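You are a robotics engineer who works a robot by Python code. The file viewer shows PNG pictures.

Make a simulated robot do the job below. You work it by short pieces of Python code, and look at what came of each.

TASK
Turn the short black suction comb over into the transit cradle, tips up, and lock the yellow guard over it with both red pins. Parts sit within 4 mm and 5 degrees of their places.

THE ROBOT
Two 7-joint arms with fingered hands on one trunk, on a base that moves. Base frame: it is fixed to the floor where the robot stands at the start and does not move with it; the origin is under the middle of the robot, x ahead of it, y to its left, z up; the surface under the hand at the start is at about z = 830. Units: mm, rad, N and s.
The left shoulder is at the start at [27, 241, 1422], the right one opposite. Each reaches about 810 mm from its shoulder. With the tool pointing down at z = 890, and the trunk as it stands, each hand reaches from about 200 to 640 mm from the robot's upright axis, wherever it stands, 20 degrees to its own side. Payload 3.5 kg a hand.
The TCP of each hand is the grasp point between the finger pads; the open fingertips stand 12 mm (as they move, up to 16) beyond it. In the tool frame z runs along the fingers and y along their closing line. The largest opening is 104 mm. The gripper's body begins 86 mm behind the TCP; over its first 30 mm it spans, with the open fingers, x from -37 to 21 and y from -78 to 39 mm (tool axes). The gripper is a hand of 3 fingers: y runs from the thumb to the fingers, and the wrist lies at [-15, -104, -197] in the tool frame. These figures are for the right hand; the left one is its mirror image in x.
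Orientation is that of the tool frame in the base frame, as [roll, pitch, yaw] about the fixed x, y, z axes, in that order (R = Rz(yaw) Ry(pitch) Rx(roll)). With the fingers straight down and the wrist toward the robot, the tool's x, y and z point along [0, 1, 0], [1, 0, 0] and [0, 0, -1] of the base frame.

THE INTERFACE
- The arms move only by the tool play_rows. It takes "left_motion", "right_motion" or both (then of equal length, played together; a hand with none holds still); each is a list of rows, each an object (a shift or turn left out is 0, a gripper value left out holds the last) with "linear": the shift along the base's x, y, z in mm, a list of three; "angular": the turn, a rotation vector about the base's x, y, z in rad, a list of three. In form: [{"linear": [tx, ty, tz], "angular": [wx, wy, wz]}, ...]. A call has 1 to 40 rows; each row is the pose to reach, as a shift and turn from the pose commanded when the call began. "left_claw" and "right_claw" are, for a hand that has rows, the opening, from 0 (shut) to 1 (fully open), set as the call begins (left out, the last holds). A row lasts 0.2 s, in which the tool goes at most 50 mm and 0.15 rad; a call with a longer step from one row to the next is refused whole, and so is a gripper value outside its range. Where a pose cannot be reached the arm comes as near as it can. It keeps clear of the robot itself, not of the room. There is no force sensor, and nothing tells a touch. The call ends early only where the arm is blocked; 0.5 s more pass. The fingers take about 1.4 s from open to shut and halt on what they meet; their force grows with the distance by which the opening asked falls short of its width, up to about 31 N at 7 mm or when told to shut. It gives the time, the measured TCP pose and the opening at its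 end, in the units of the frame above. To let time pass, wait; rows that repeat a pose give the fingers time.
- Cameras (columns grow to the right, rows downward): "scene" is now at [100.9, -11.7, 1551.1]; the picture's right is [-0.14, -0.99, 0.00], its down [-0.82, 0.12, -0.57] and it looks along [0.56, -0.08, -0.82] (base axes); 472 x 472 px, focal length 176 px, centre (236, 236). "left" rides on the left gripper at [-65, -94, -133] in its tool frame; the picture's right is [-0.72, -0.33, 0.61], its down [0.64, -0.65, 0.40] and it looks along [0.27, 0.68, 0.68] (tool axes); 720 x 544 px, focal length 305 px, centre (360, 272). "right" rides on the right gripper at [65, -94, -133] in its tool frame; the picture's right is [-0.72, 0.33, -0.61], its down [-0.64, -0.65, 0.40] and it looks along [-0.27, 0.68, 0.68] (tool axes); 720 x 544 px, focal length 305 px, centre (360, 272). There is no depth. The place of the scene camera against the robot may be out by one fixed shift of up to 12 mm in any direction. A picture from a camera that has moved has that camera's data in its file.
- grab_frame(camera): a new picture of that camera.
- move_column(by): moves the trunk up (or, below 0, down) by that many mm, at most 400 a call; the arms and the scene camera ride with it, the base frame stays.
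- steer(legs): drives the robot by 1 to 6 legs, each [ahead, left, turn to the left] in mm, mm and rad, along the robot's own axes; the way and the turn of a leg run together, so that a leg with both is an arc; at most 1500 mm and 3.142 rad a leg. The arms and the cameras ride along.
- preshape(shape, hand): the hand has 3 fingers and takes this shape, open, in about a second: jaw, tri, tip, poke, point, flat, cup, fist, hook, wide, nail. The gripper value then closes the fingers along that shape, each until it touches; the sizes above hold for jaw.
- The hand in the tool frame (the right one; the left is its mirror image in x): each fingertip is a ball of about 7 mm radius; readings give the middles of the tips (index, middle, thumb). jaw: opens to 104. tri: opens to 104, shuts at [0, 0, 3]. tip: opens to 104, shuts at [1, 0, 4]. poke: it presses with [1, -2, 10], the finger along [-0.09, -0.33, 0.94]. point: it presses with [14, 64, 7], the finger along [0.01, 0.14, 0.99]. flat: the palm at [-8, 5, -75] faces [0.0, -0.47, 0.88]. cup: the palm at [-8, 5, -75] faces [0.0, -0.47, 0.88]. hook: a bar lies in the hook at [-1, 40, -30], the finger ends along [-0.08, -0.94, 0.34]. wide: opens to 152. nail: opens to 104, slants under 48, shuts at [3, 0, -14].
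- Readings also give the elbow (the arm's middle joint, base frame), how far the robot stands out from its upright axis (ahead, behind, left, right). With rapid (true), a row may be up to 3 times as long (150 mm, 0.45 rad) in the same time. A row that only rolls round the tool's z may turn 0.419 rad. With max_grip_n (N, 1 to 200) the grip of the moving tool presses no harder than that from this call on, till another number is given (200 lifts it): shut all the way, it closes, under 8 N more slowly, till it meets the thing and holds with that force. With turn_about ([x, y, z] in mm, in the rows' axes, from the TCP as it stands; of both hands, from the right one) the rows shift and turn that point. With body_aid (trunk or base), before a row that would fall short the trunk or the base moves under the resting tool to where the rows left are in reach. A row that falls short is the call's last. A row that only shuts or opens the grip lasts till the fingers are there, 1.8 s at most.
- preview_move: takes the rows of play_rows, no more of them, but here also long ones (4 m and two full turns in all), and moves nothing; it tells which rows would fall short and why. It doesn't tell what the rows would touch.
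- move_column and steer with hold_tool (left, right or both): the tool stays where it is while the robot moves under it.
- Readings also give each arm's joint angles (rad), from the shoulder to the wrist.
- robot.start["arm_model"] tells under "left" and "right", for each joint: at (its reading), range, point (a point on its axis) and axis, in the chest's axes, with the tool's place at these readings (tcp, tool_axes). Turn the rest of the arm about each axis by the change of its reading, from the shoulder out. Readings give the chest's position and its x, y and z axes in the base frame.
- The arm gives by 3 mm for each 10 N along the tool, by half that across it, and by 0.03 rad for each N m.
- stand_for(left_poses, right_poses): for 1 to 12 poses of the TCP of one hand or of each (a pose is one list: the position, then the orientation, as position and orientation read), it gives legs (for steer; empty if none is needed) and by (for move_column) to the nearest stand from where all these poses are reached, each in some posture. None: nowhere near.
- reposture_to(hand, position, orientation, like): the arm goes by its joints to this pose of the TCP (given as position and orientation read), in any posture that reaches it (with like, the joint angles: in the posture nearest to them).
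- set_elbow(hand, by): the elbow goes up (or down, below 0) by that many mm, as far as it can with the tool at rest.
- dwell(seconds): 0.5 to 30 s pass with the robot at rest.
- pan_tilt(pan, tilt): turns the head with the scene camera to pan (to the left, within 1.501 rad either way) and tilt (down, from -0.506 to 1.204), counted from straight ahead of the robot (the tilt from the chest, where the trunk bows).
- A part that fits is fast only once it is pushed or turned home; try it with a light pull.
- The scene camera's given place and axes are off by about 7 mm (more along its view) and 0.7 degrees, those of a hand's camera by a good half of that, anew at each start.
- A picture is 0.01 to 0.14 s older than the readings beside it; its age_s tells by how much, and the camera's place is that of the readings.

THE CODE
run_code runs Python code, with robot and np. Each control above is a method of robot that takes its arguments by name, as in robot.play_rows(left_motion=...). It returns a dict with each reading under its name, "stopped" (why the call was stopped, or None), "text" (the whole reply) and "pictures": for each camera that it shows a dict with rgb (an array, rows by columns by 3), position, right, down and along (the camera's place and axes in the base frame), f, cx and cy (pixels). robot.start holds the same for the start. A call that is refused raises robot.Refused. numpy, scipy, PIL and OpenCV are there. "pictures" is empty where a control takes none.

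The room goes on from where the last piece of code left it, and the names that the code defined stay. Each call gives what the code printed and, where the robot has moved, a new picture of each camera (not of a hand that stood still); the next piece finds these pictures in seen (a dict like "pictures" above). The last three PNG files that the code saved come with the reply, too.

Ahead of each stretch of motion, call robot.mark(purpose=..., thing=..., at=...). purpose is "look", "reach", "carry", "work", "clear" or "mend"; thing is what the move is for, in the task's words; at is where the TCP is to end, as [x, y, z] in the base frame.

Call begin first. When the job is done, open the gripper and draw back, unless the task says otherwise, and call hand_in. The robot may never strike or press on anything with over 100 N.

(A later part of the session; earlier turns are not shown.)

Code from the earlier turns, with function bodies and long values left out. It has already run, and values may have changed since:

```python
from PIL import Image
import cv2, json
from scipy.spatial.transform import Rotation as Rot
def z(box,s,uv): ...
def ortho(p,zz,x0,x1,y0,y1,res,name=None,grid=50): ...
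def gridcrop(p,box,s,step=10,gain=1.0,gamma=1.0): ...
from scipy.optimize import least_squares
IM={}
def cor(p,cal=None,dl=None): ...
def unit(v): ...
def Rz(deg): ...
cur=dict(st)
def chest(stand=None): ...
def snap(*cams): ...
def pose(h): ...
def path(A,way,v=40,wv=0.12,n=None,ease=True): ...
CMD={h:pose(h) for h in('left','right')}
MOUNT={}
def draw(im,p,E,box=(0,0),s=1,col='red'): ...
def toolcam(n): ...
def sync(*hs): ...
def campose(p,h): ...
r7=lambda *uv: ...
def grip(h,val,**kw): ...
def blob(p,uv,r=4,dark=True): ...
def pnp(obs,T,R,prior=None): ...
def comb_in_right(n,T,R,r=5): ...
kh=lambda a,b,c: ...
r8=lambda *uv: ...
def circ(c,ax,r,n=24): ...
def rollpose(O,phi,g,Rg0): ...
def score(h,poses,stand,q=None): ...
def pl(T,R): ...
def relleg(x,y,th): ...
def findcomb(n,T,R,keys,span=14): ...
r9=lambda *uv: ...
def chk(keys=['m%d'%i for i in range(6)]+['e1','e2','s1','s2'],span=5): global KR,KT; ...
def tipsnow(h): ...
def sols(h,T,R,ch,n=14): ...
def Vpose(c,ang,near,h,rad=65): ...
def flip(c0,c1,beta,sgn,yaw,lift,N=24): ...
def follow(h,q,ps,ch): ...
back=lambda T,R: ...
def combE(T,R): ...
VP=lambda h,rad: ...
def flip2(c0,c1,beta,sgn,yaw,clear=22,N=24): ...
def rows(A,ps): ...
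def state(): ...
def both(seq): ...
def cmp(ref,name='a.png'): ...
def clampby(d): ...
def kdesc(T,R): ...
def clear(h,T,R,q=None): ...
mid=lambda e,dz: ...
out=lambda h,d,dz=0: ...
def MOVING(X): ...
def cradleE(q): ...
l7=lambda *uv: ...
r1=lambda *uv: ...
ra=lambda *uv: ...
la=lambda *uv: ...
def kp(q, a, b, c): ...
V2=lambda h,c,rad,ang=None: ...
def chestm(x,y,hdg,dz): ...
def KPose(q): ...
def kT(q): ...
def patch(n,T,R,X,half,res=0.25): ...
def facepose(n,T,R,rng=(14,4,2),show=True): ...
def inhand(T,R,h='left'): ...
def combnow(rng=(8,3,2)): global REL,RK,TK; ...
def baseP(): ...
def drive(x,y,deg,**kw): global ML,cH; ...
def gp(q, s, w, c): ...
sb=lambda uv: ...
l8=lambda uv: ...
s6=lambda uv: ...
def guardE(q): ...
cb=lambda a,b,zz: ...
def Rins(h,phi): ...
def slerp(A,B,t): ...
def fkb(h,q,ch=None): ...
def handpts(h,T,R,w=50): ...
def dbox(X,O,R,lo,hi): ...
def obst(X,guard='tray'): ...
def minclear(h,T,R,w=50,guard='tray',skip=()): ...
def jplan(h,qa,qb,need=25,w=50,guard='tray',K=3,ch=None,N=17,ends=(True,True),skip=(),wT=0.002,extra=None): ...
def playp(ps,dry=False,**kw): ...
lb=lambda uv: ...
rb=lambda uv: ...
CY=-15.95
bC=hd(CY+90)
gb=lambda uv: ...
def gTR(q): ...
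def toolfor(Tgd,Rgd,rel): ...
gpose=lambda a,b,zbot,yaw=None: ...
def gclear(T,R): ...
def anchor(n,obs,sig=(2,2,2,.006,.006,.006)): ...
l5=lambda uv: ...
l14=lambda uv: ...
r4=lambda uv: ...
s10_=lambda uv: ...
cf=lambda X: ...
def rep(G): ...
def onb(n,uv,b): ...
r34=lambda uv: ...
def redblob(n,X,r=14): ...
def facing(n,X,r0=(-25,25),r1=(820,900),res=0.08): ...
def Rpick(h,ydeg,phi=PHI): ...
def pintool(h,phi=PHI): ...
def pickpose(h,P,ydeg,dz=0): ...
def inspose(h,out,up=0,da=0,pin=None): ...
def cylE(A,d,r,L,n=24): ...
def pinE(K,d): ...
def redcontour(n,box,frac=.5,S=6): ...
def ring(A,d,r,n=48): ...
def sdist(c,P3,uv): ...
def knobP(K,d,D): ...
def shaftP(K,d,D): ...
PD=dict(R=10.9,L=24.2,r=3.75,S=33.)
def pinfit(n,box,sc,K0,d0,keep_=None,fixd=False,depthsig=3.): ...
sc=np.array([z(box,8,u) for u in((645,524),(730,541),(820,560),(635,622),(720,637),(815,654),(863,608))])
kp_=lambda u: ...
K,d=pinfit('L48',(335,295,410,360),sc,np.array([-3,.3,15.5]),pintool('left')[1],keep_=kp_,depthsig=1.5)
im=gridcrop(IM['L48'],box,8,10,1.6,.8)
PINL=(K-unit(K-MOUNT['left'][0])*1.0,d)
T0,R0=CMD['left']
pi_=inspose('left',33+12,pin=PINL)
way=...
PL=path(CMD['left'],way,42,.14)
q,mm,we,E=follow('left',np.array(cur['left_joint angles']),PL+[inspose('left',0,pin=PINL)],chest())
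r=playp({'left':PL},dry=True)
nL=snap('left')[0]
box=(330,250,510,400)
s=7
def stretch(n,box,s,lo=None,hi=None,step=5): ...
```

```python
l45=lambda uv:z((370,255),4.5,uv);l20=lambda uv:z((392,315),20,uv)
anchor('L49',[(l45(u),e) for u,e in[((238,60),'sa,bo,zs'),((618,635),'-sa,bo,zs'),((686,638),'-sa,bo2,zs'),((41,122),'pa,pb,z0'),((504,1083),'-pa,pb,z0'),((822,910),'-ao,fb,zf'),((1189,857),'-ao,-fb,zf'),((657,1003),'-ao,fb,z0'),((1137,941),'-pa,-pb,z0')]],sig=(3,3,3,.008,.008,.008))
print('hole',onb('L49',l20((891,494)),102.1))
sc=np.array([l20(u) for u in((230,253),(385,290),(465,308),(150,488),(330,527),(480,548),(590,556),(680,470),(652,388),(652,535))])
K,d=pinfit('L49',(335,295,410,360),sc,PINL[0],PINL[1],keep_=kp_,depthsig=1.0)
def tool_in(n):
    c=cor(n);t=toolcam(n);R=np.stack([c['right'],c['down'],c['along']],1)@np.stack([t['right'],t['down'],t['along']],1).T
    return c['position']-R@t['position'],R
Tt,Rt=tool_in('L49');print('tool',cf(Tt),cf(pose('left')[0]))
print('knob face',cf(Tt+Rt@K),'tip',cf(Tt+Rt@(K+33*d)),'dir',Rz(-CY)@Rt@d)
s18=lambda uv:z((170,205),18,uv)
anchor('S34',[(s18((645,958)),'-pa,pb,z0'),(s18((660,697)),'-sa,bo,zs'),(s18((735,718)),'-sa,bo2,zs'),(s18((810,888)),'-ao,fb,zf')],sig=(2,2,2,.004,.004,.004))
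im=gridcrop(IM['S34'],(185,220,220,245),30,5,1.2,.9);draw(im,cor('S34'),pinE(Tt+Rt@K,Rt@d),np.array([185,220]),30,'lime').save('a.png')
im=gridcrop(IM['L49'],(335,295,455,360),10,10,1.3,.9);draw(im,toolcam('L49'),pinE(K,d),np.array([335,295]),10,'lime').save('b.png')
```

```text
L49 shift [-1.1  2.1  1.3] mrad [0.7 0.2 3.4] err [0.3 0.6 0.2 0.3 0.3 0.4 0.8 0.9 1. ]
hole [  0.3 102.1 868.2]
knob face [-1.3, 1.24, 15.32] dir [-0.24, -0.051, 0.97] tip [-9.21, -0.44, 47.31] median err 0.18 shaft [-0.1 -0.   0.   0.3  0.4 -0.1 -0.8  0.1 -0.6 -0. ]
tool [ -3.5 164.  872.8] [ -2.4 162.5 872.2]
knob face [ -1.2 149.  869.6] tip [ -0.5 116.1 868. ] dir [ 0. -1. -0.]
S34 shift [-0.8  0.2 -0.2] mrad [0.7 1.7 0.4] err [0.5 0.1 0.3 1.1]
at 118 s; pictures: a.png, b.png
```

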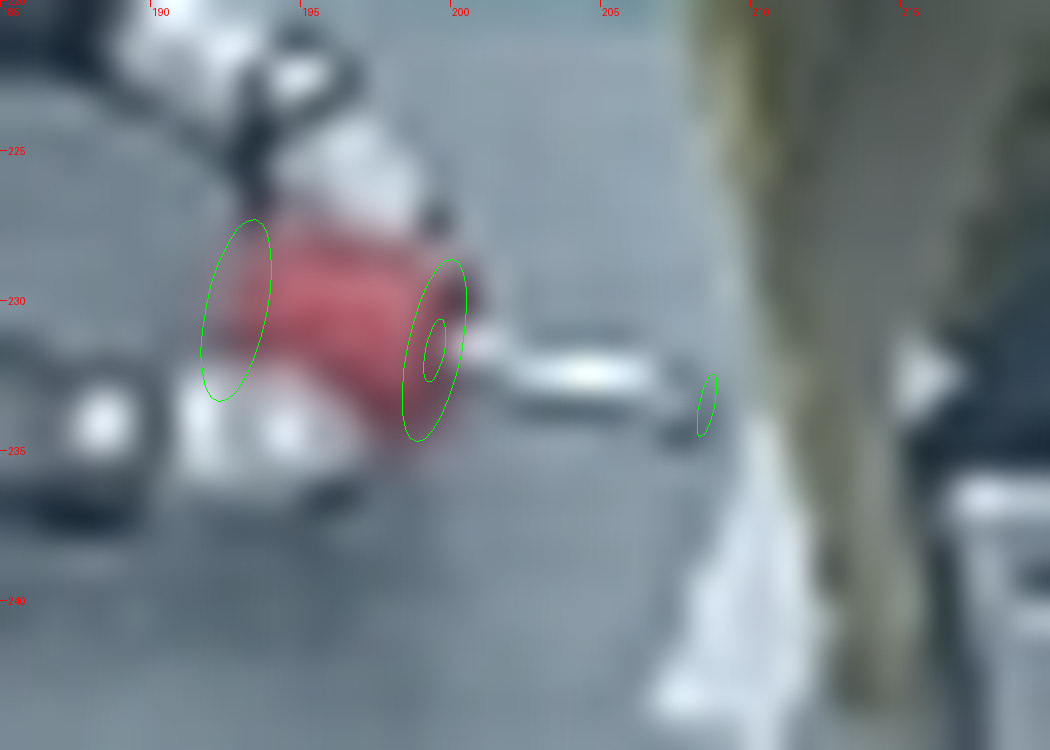

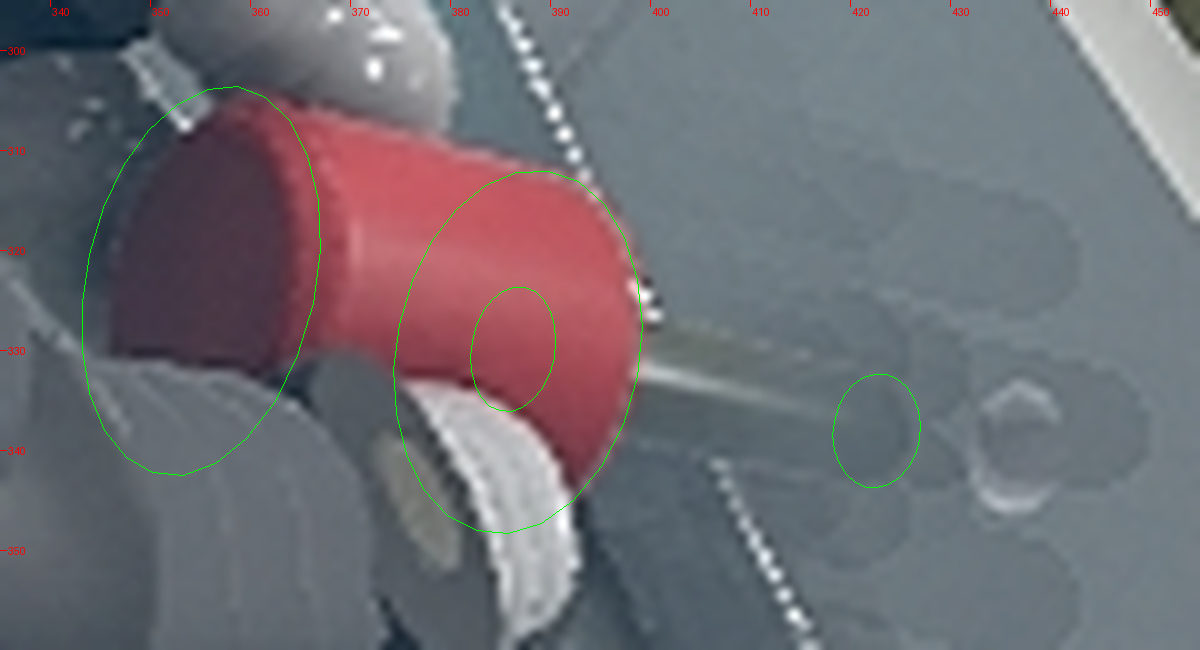

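```python
def pinmove(h,Tt,Rt,K,d,hole):
    """poses (as commanded) that put the tip at a depth in the hole, the shaft along the hole"""
    s=1 if h=='left' else -1;T0,R0=CMD[h];Tm,Rm_=pose(h)
    tip=Tt+Rt@(K+PD['S']*d);dw=Rt@d;rv=np.cross(dw,-s*bC);tl=K+PD['S']*d
    def P(depth,f=1.):
        M=Rot.from_rotvec(rv*f).as_matrix();tgt=hole-s*bC*depth
        lat=tgt-tip;lat=lat-bC*(lat@bC);dt=(tgt-tip)-lat*(1-f)
        return T0+dt+(Rt@tl-M@Rt@tl),M@R0
    return P
PLf=pinmove('left',Tt,Rt,K,d,cb(0.2,102.1,868.3))
robot.mark(purpose='work',thing='red pin',at=[float(x) for x in PLf(33)[0]])
playp({'left':[PLf(-11,.6),PLf(-6),PLf(-2),PLf(1),PLf(3.5),PLf(6)]})
nL=snap('left')[0]
stretch(nL,(335,290,455,365),10,30,150).save('a.png');print(cur['left_fingertips'])
```

```text
t 119.5 stopped None []
  left [628.0, 49.6, 870.9] [3.139, 1.333, 1.337] w 14.0 q [0.696, 0.445, -0.883, 0.972, 2.417, -0.848, -0.461]
  right [539.3, -310.7, 944.3] [-3.136, -1.131, 1.283] w 50.6 q [0.838, 1.569, -1.667, 2.105, 1.571, 0.473, 0.846]
  left off [0.9 2.2 1.9] mrad [-7.6 -4.6  3.8]
['L50']
[[-6.5, 14.9, 3.8], [10.9, 12.9, 2.2], [1.1, -15.3, 3.0]]
at 120 s; pictures: scene, left, a.png
```

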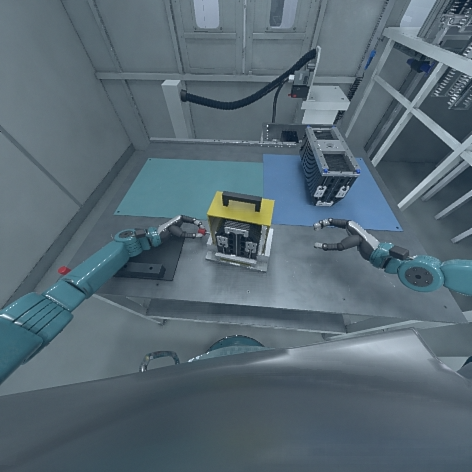

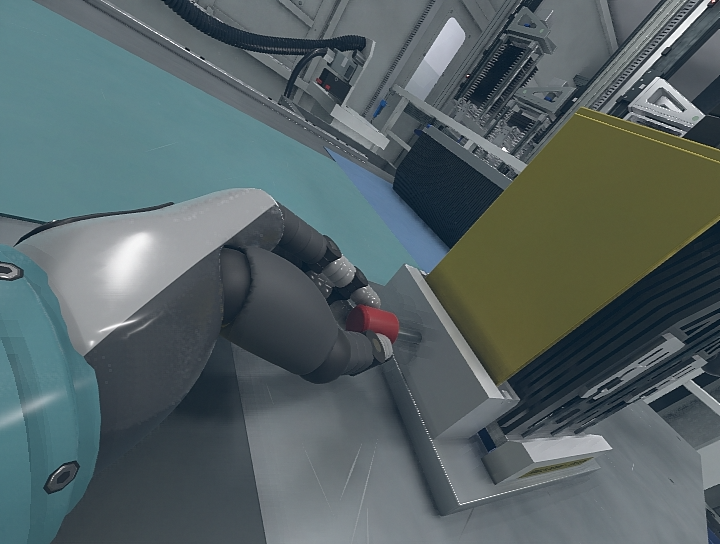

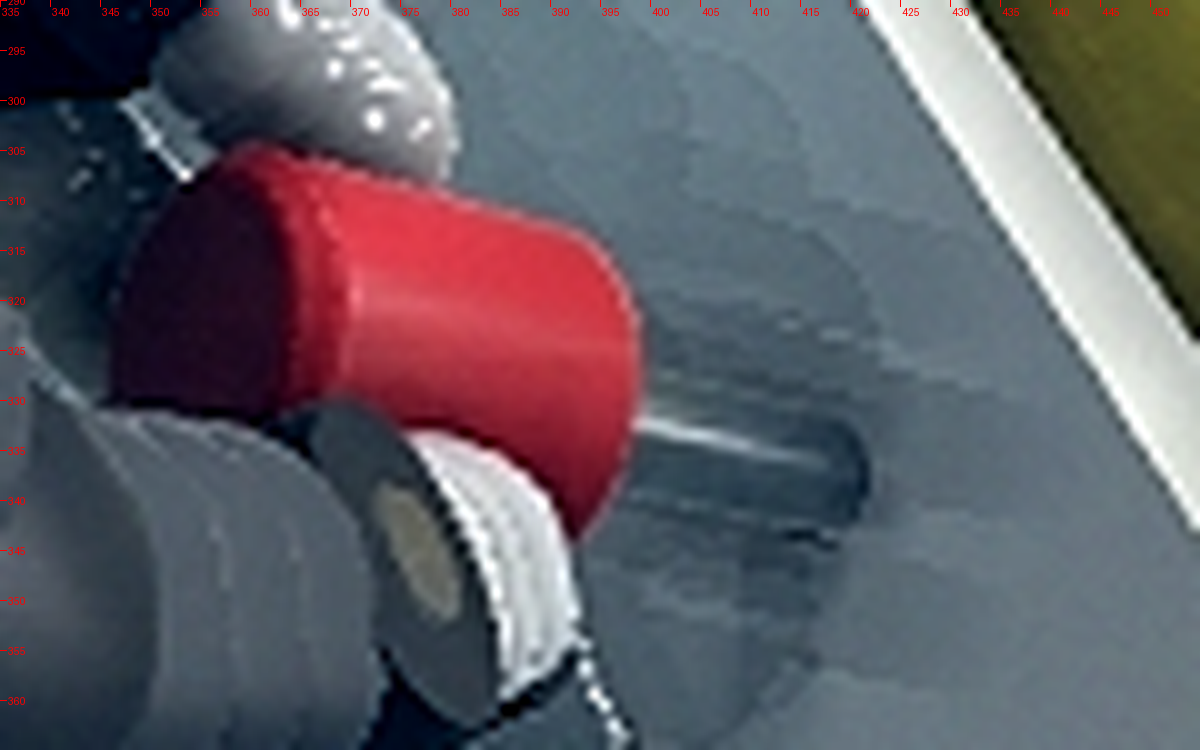

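```python
playp({'left':[PLf(x) for x in(9,13,17,20,23,26,29,32,34.5,36.5)]})
nL=snap('left')[0];nS=snap('scene')[0]
stretch(nL,(325,280,445,365),10,30,150).save('a.png');print(cur['left_fingertips'],cf(pose('left')[0]),cf(CMD['left'][0]))
gridcrop(IM[nS],(180,210,230,255),20,5,1.2,.9).save('c.png')
gridcrop(IM[nL],(340,240,620,520),4.5,20,1.3,.9).save('b.png')
```

```text
t 122.0 stopped None []
  left [620.1, 24.0, 868.7] [-3.14, 1.33, 1.345] w 14.3 q [0.665, 0.433, -0.897, 1.058, 2.382, -0.761, -0.428]
  right [540.7, -310.0, 943.7] [-3.136, -1.131, 1.283] w 50.6 q [0.838, 1.569, -1.667, 2.105, 1.571, 0.473, 0.846]
  left off [ 1.4  5.9 -0.3] mrad [-4.4 -4.3  7.7]
['L51']
['S35']
[[-6.7, 12.4, 2.9], [11.0, 12.2, 3.4], [1.4, -16.3, 3.0]] [ -0.9 117.9 868.7] [ -0.7 111.8 869. ]
at 122 s; pictures: scene, left, a.png, c.png, b.png
```

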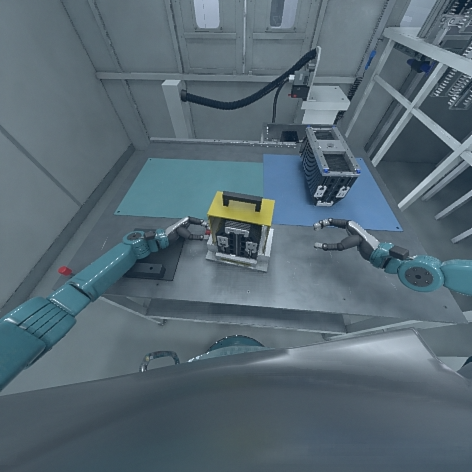

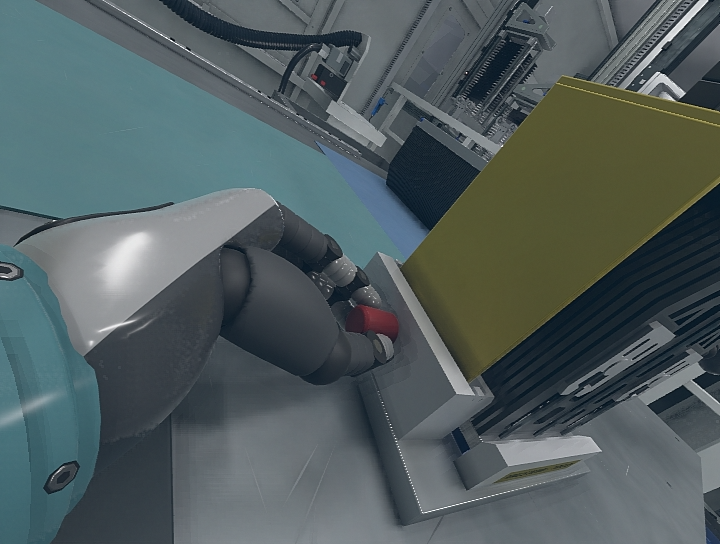

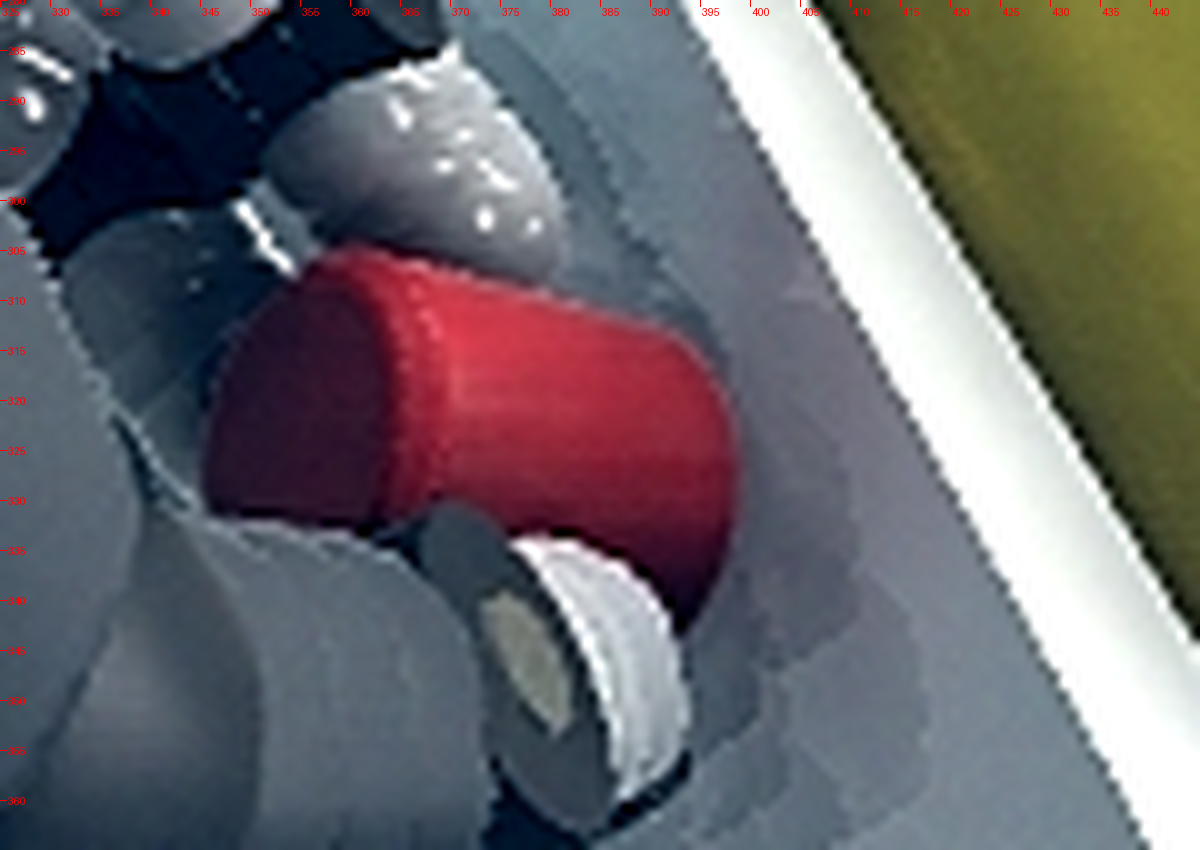

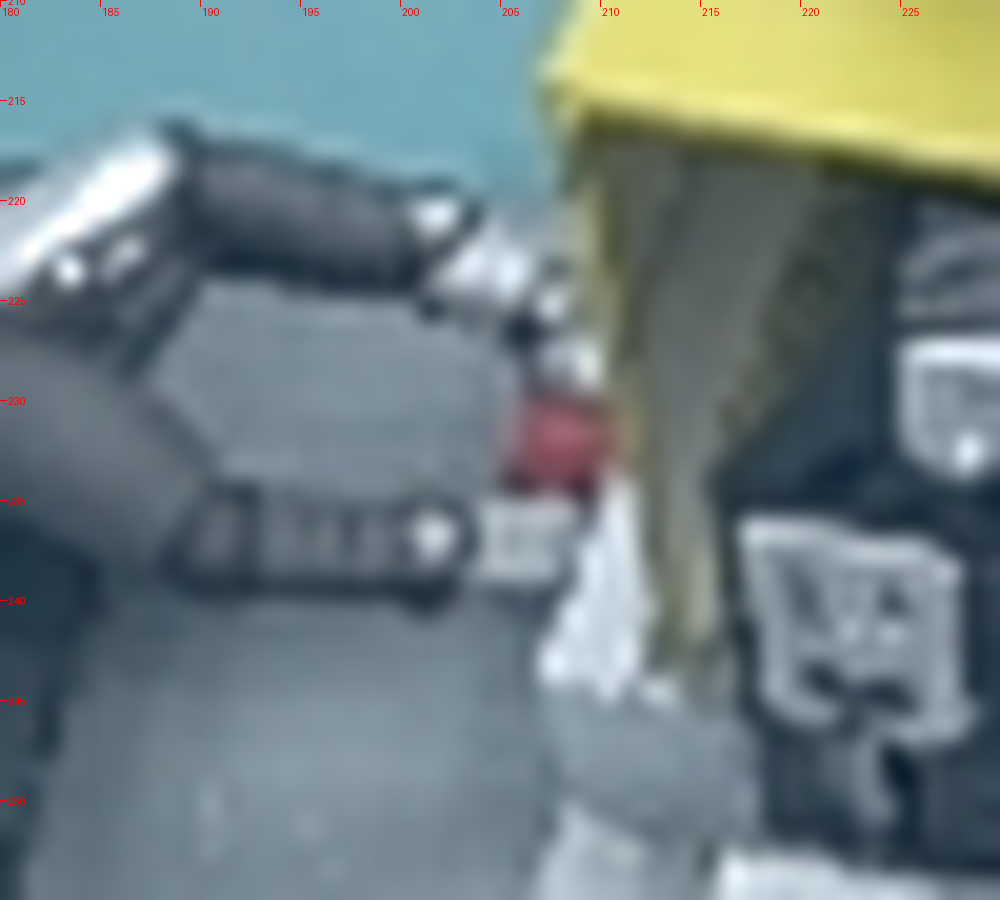

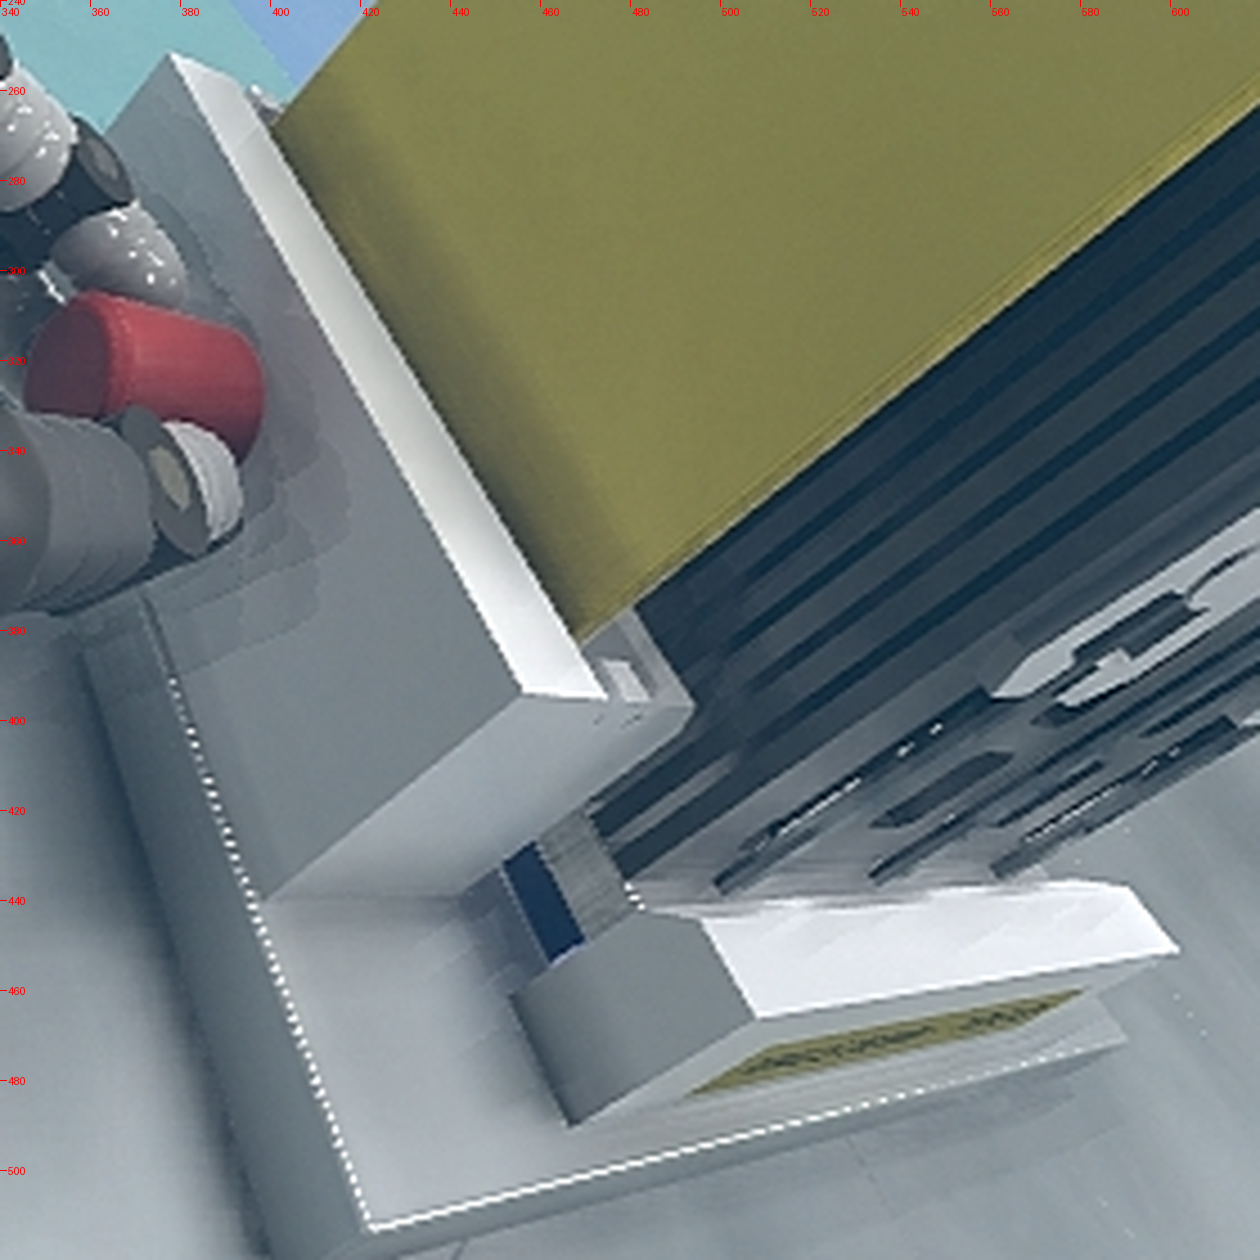

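```python
l45=lambda uv:z((340,240),4.5,uv)
A51=[(l45(u),e) for u,e in[((171,52),'sa,bo,zs'),((523,691),'-sa,bo,zs'),((607,698),'-sa,bo2,zs'),((372,1229),'-pa,pb,z0'),((758,1018),'-ao,fb,zf'),((1180,950),'-ao,-fb,zf'),((571,1127),'-ao,fb,z0'),((1127,1041),'-pa,-pb,z0')]]
anchor('L51',A51,sig=(3,3,3,.008,.008,.008))
def knobgap(n,box,keep_,s=1,hole=(0.2,868.3)):
    c=cor(n);kc=redcontour(n,box);kc=kc[[keep_(u) for u in kc]]
    f=lambda x:np.concatenate([sdist(c,knobP(cb(x[0],s*(102.1+x[1]),x[2]),-s*bC,PD),kc),[(x[0]-hole[0])*4,(x[2]-hole[1])*4]])
    r=least_squares(f,[hole[0],0,hole[1]],loss='cauchy',f_scale=.6);print(n,'a, gap, z',r.x.round(2).tolist(),'median err',np.median(np.abs(r.fun)).round(2));return r.x
x=knobgap('L51',(335,295,410,360),kp_)
im=gridcrop(IM['L51'],(335,295,455,360),10,10,1.5,.8);draw(im,cor('L51'),pinE(cb(0.2,102.1,868.3),-bC),np.array([335,295]),10,'lime').save('b.png')
Tt,Rt=tool_in('L51');print(cf(Tt),cf(Tt+Rt@K),Rz(-CY)@Rt@d)
```

```text
L51 shift [-1.1  0.5  0.8] mrad [-0.5  0.9  4. ] err [0.3 0.4 0.1 0.3 0.7 0.9 0.4 1.1]
L51 a, gap, z [0.18, 0.68, 868.25] median err 0.21
[ -1.8 117.5 870.7] [  0.3 102.4 868.3] [ 0. -1.  0.]
at 122 s; pictures: b.png
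```

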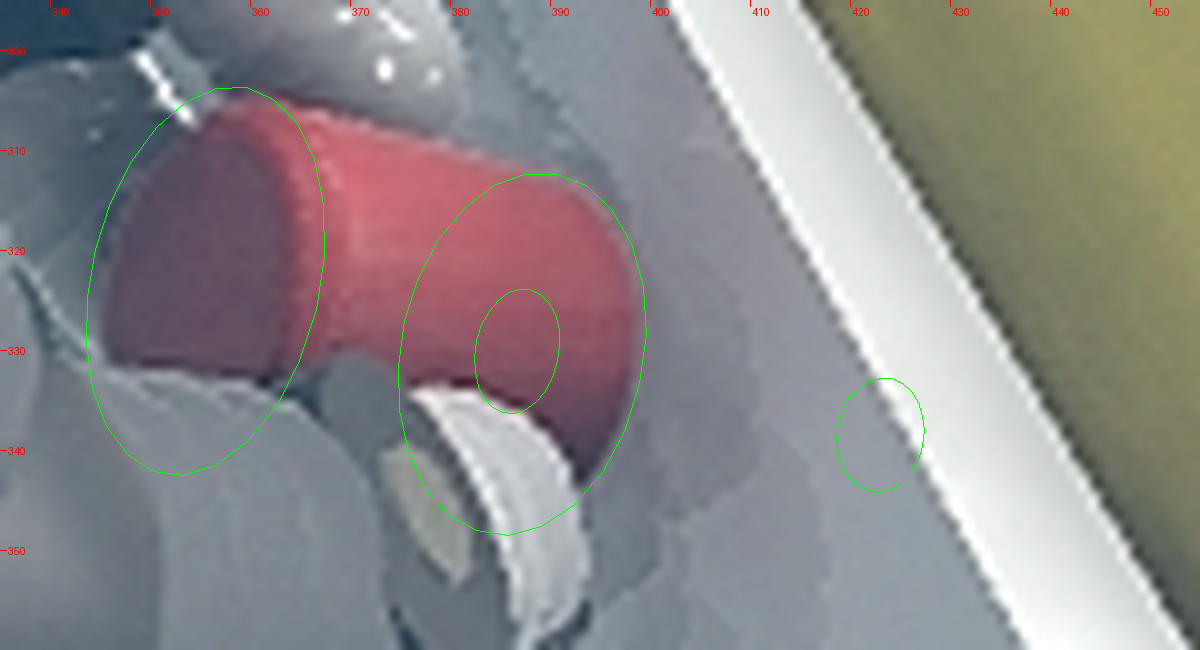

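```python
playp({'left':[PLf(x) for x in(33,30,28.7)]})
nL=snap('left')[0]
def track_pts(n0,n1,obs,half=6,s=6):
    g0=cv2.resize(cv2.cvtColor(IM[n0]['rgb'],cv2.COLOR_RGB2GRAY).astype(np.float32),None,fx=4,fy=4,interpolation=cv2.INTER_CUBIC);g1=cv2.resize(cv2.cvtColor(IM[n1]['rgb'],cv2.COLOR_RGB2GRAY).astype(np.float32),None,fx=4,fy=4,interpolation=cv2.INTER_CUBIC)
    out=[]
    for u,e in obs:
        x,y=int(round(u[0]*4)),int(round(u[1]*4));H,S_=half*4,s*4
        if min(x,y)-H-S_<0 or x+H+S_>g0.shape[1] or y+H+S_>g0.shape[0]: continue
        m=cv2.matchTemplate(g1[y-H-S_:y+H+S_,x-H-S_:x+H+S_],g0[y-H:y+H,x-H:x+H],cv2.TM_CCOEFF_NORMED);j,i=np.unravel_index(m.argmax(),m.shape)
        if m.max()>.8: out.append((np.array(u)+np.array([i-S_,j-S_])/4,e))
    return out
A52=track_pts('L51',nL,A51);print([(a[0]-b[0]).round(1).tolist() for a,b in zip(A52,A51)])
anchor(nL,A52,sig=(3,3,3,.008,.008,.008));x=knobgap(nL,(335,295,410,360),kp_)
Tt,Rt=tool_in(nL);print(cf(Tt),cf(pose('left')[0]),cf(CMD['left'][0]))
```

```text
t 123.1 stopped None []
  left [622.2, 26.9, 869.2] [-3.14, 1.332, 1.339] w 13.4 q [0.668, 0.431, -0.888, 1.037, 2.384, -0.784, -0.435]
  right [540.4, -311.0, 945.5] [-3.136, -1.131, 1.283] w 50.6 q [0.838, 1.569, -1.667, 2.105, 1.571, 0.473, 0.846]
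  left off [1.4 1.3 0.2] mrad [-6.4 -3.8  1.7]
['L52']
[[2.8, 0.8], [4.2, -0.2], [3.8, -0.2], [5.0, -2.0], [3.0, -1.8], [0.2, -1.8], [3.5, -1.8], [0.0, -2.0]]
L52 shift [-1.  -0.6  1.4] mrad [0.6 2.5 4.5] err [0.2 0.4 0.2 0.3 0.7 1.  0.4 1. ]
L52 a, gap, z [0.15, 3.14, 868.07] median err 0.32
[ -1.9 120.4 870.5] [  0.3 121.2 869.2] [ -0.7 119.6 869. ]
at 123 s; pictures: scene, left
```

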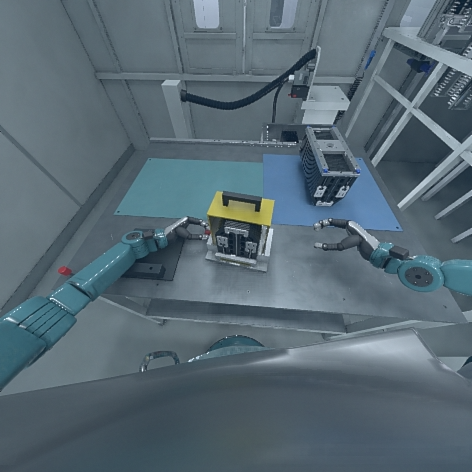

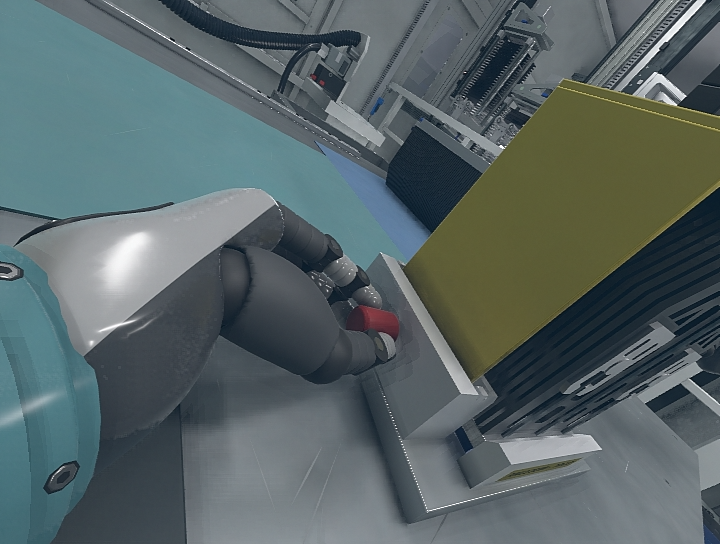

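```python
playp({'left':[PLf(x) for x in(32,35,38,40.5,41)]},max_grip_n=30)
nL=snap('left')[0]
A53=track_pts('L51',nL,A51);print([(a[0]-b[0]).round(1).tolist() for a,b in zip(A53,A51)])
anchor(nL,A53,sig=(3,3,3,.008,.008,.008));x=knobgap(nL,(335,295,410,360),kp_)
Tt,Rt=tool_in(nL);print(cf(Tt),cf(pose('left')[0]),cf(CMD['left'][0]),cur['left_fingertips'])
stretch(nL,(325,280,445,365),10,30,150).save('a.png')
```

```text
t 124.6 stopped None []
  left [619.4, 20.7, 873.3] [3.118, 1.336, 1.316] w 12.6 q [0.665, 0.428, -0.89, 1.063, 2.377, -0.763, -0.421]
  right [539.6, -310.4, 944.1] [-3.14, -1.131, 1.286] w 50.6 q [0.838, 1.567, -1.669, 2.103, 1.571, 0.473, 0.846]
  left off [1.9 6.9 4.3] mrad [-11.7  -8.6   3.2]
['L53']
[[-6.0, 5.2], [19.2, 7.6]]
L53 shift [-0.2  0.7 -3.8] mrad [  1.6 -26.3  -5.6] err [0.2 0.2]
L53 a, gap, z [0.14, -0.8, 868.11] median err 0.95
[  2.1 114.6 872.8] [ -0.7 114.5 873.3] [ -0.7 107.3 869. ] [[-4.6, 9.6, 2.2], [10.9, 13.3, 3.5], [-1.7, -14.4, 3.1]]
at 125 s; pictures: scene, left, a.png
```

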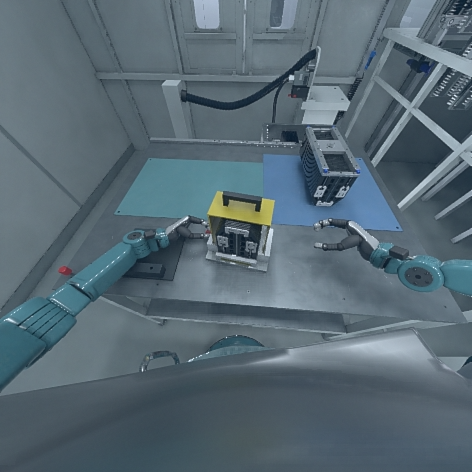

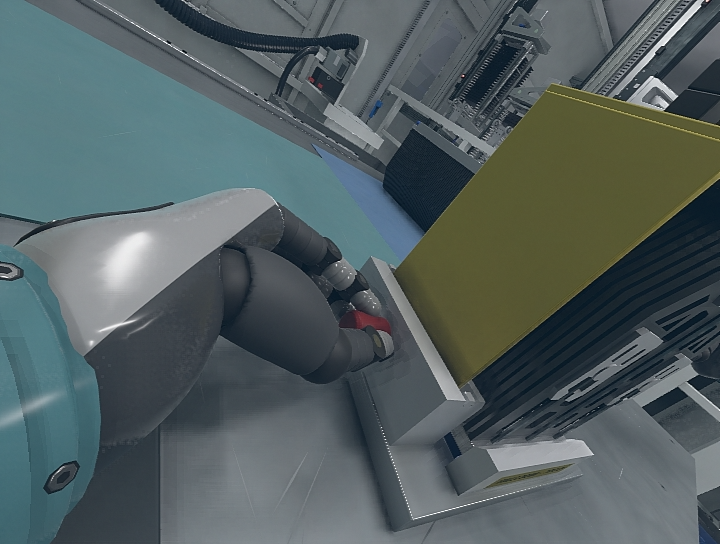

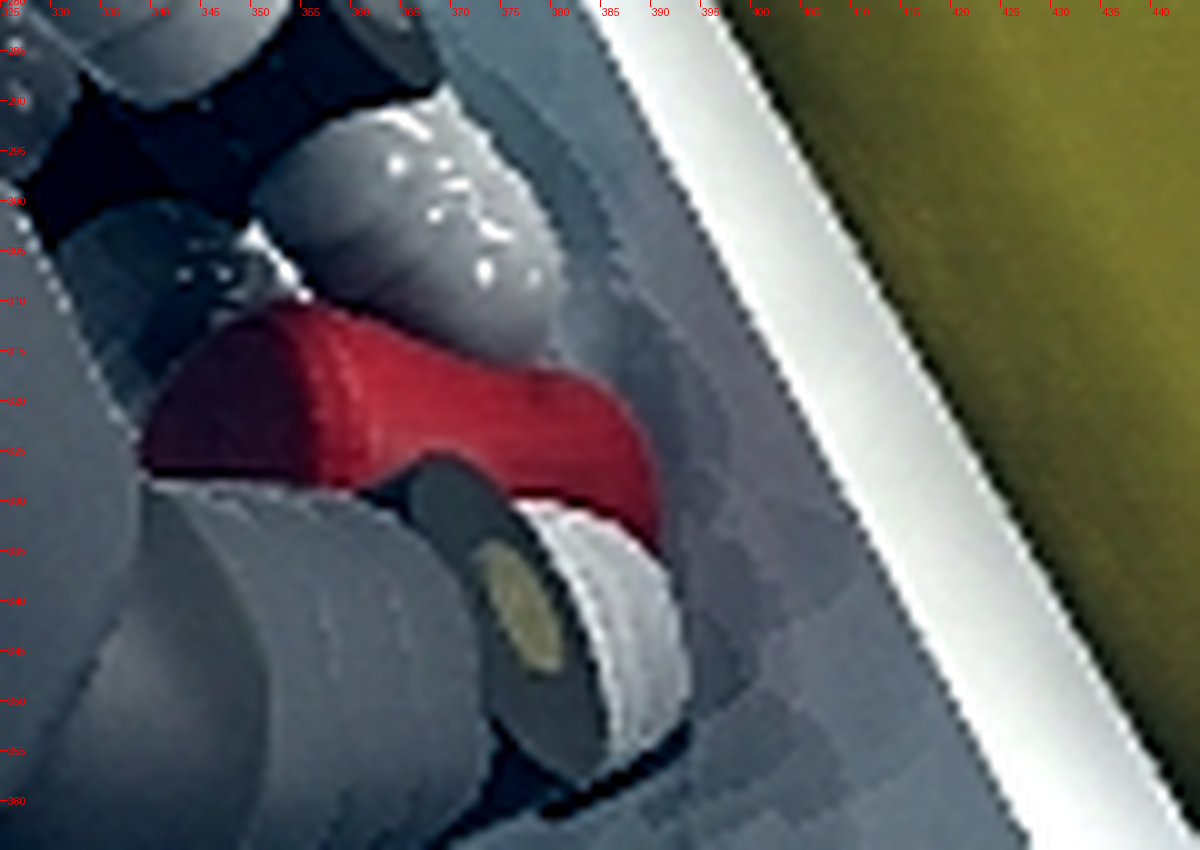

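```python
A53=track_pts('L51','L53',A51,s=16);print([(a[1],(a[0]-dict((e,u) for u,e in A51)[a[1]]).round(1).tolist()) for a in A53])
anchor('L53',A53,sig=(3,3,3,.008,.008,.008))
x=knobgap('L53',(330,300,400,345),lambda u:(u[0]<355 and u[1]<326) or (u[0]>381 and u[1]<329) or u[0]>389.5)
im=gridcrop(IM['L53'],(325,295,445,360),10,10,1.5,.8);draw(im,cor('L53'),pinE(cb(0.2,102.1,868.3),-bC),np.array([325,295]),10,'lime').save('b.png')
Tt,Rt=tool_in('L53');print(cf(Tt),[cf(Tt+Rt@np.array(t)) for t in cur['left_fingertips']])
nS=snap('scene')[0];nR=snap('right')[0]
W=Image.new('RGB',(1400,700))
for i,n in enumerate(('S35',nS)): W.paste(gridcrop(IM[n],(190,185,290,285),7,10,1.2,.9),(700*i,0))
W.save('c.png')
```

```text
[('sa,bo,zs', [-6.8, 4.5]), ('-sa,bo,zs', [-9.5, 5.8]), ('-sa,bo2,zs', [-9.0, 5.8]), ('-pa,pb,z0', [-9.8, 6.0]), ('-ao,fb,zf', [-9.5, 5.0]), ('-ao,-fb,zf', [-7.8, 3.5]), ('-ao,fb,z0', [-8.5, 5.0]), ('-pa,-pb,z0', [-7.2, 3.5])]
L53 shift [-2.3  1.5  0.7] mrad [1.9 2.1 4.1] err [0.2 0.4 0.4 0.4 0.8 1.1 0.5 1.2]
L53 a, gap, z [0.15, 0.95, 868.23] median err 0.21
[ -1.4 115.1 875.3] [array([  8.3, 112.4, 879.3]), array([ 11.9, 114.9, 864. ]), array([-15.6, 110.9, 876.2])]
['S36']
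['R46']
at 125 s; pictures: b.png, c.png
```

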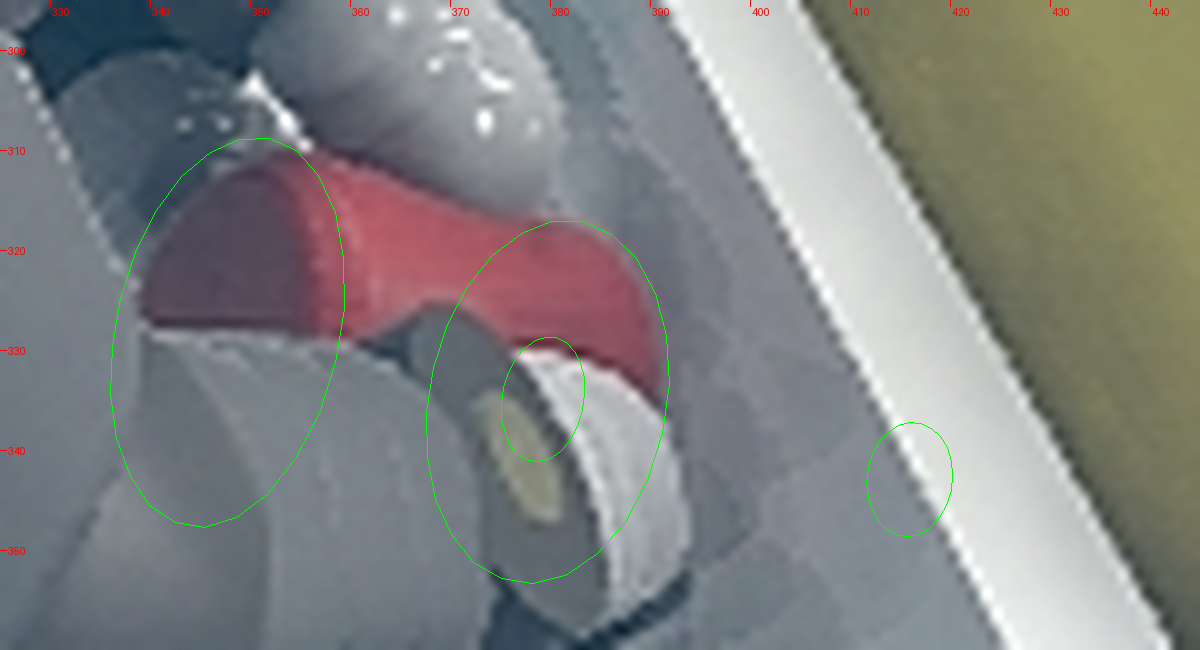

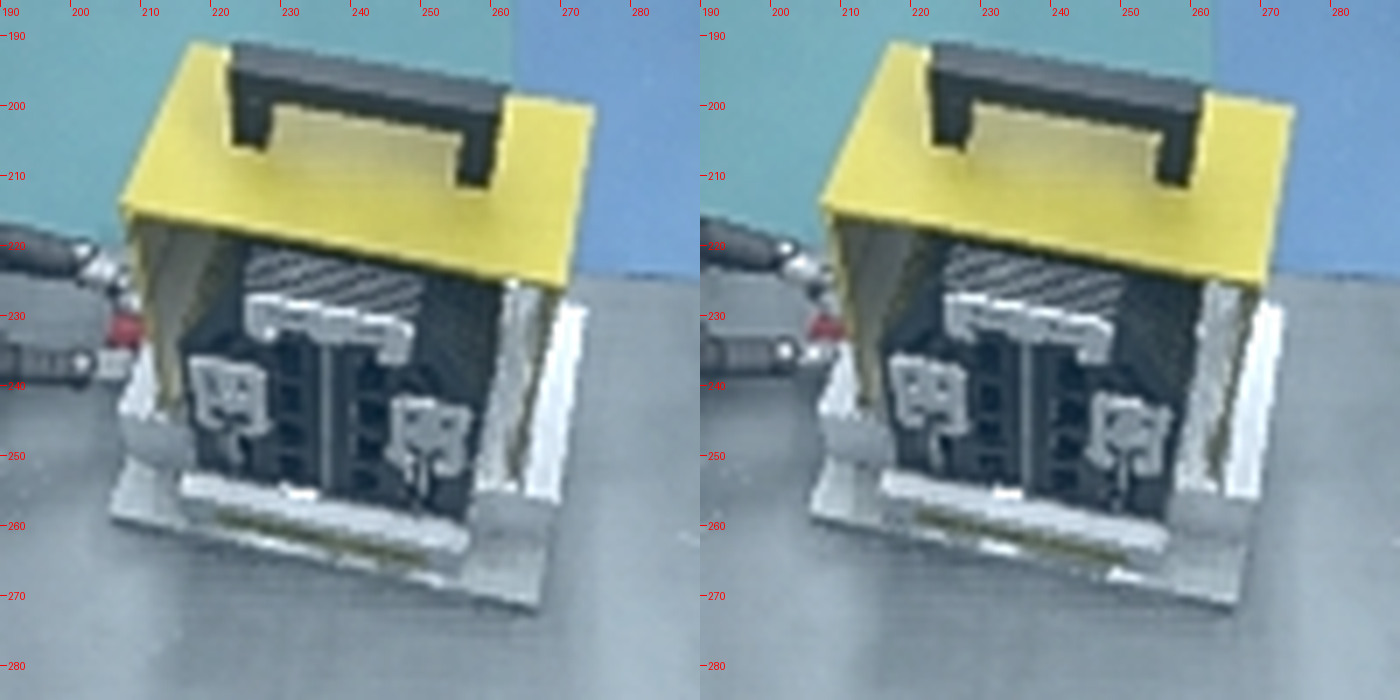

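```python
W=Image.new('RGB',(1440,1088))
for i,n in enumerate(('R15','R26','R33','R40')): W.paste(gridcrop(IM[n],(0,0,720,544),1,50,1.6,.8),(720*(i%2),544*(i//2)))
W.save('a.png')
ortho(cor('S36'),0,-600,1500,-400,1700,2.2,'b.png',200)
ortho(cor('S0'),0,-600,1500,-400,1700,2.2,'c.png',200)
```

```text
at 125 s; pictures: a.png, b.png, c.png
```

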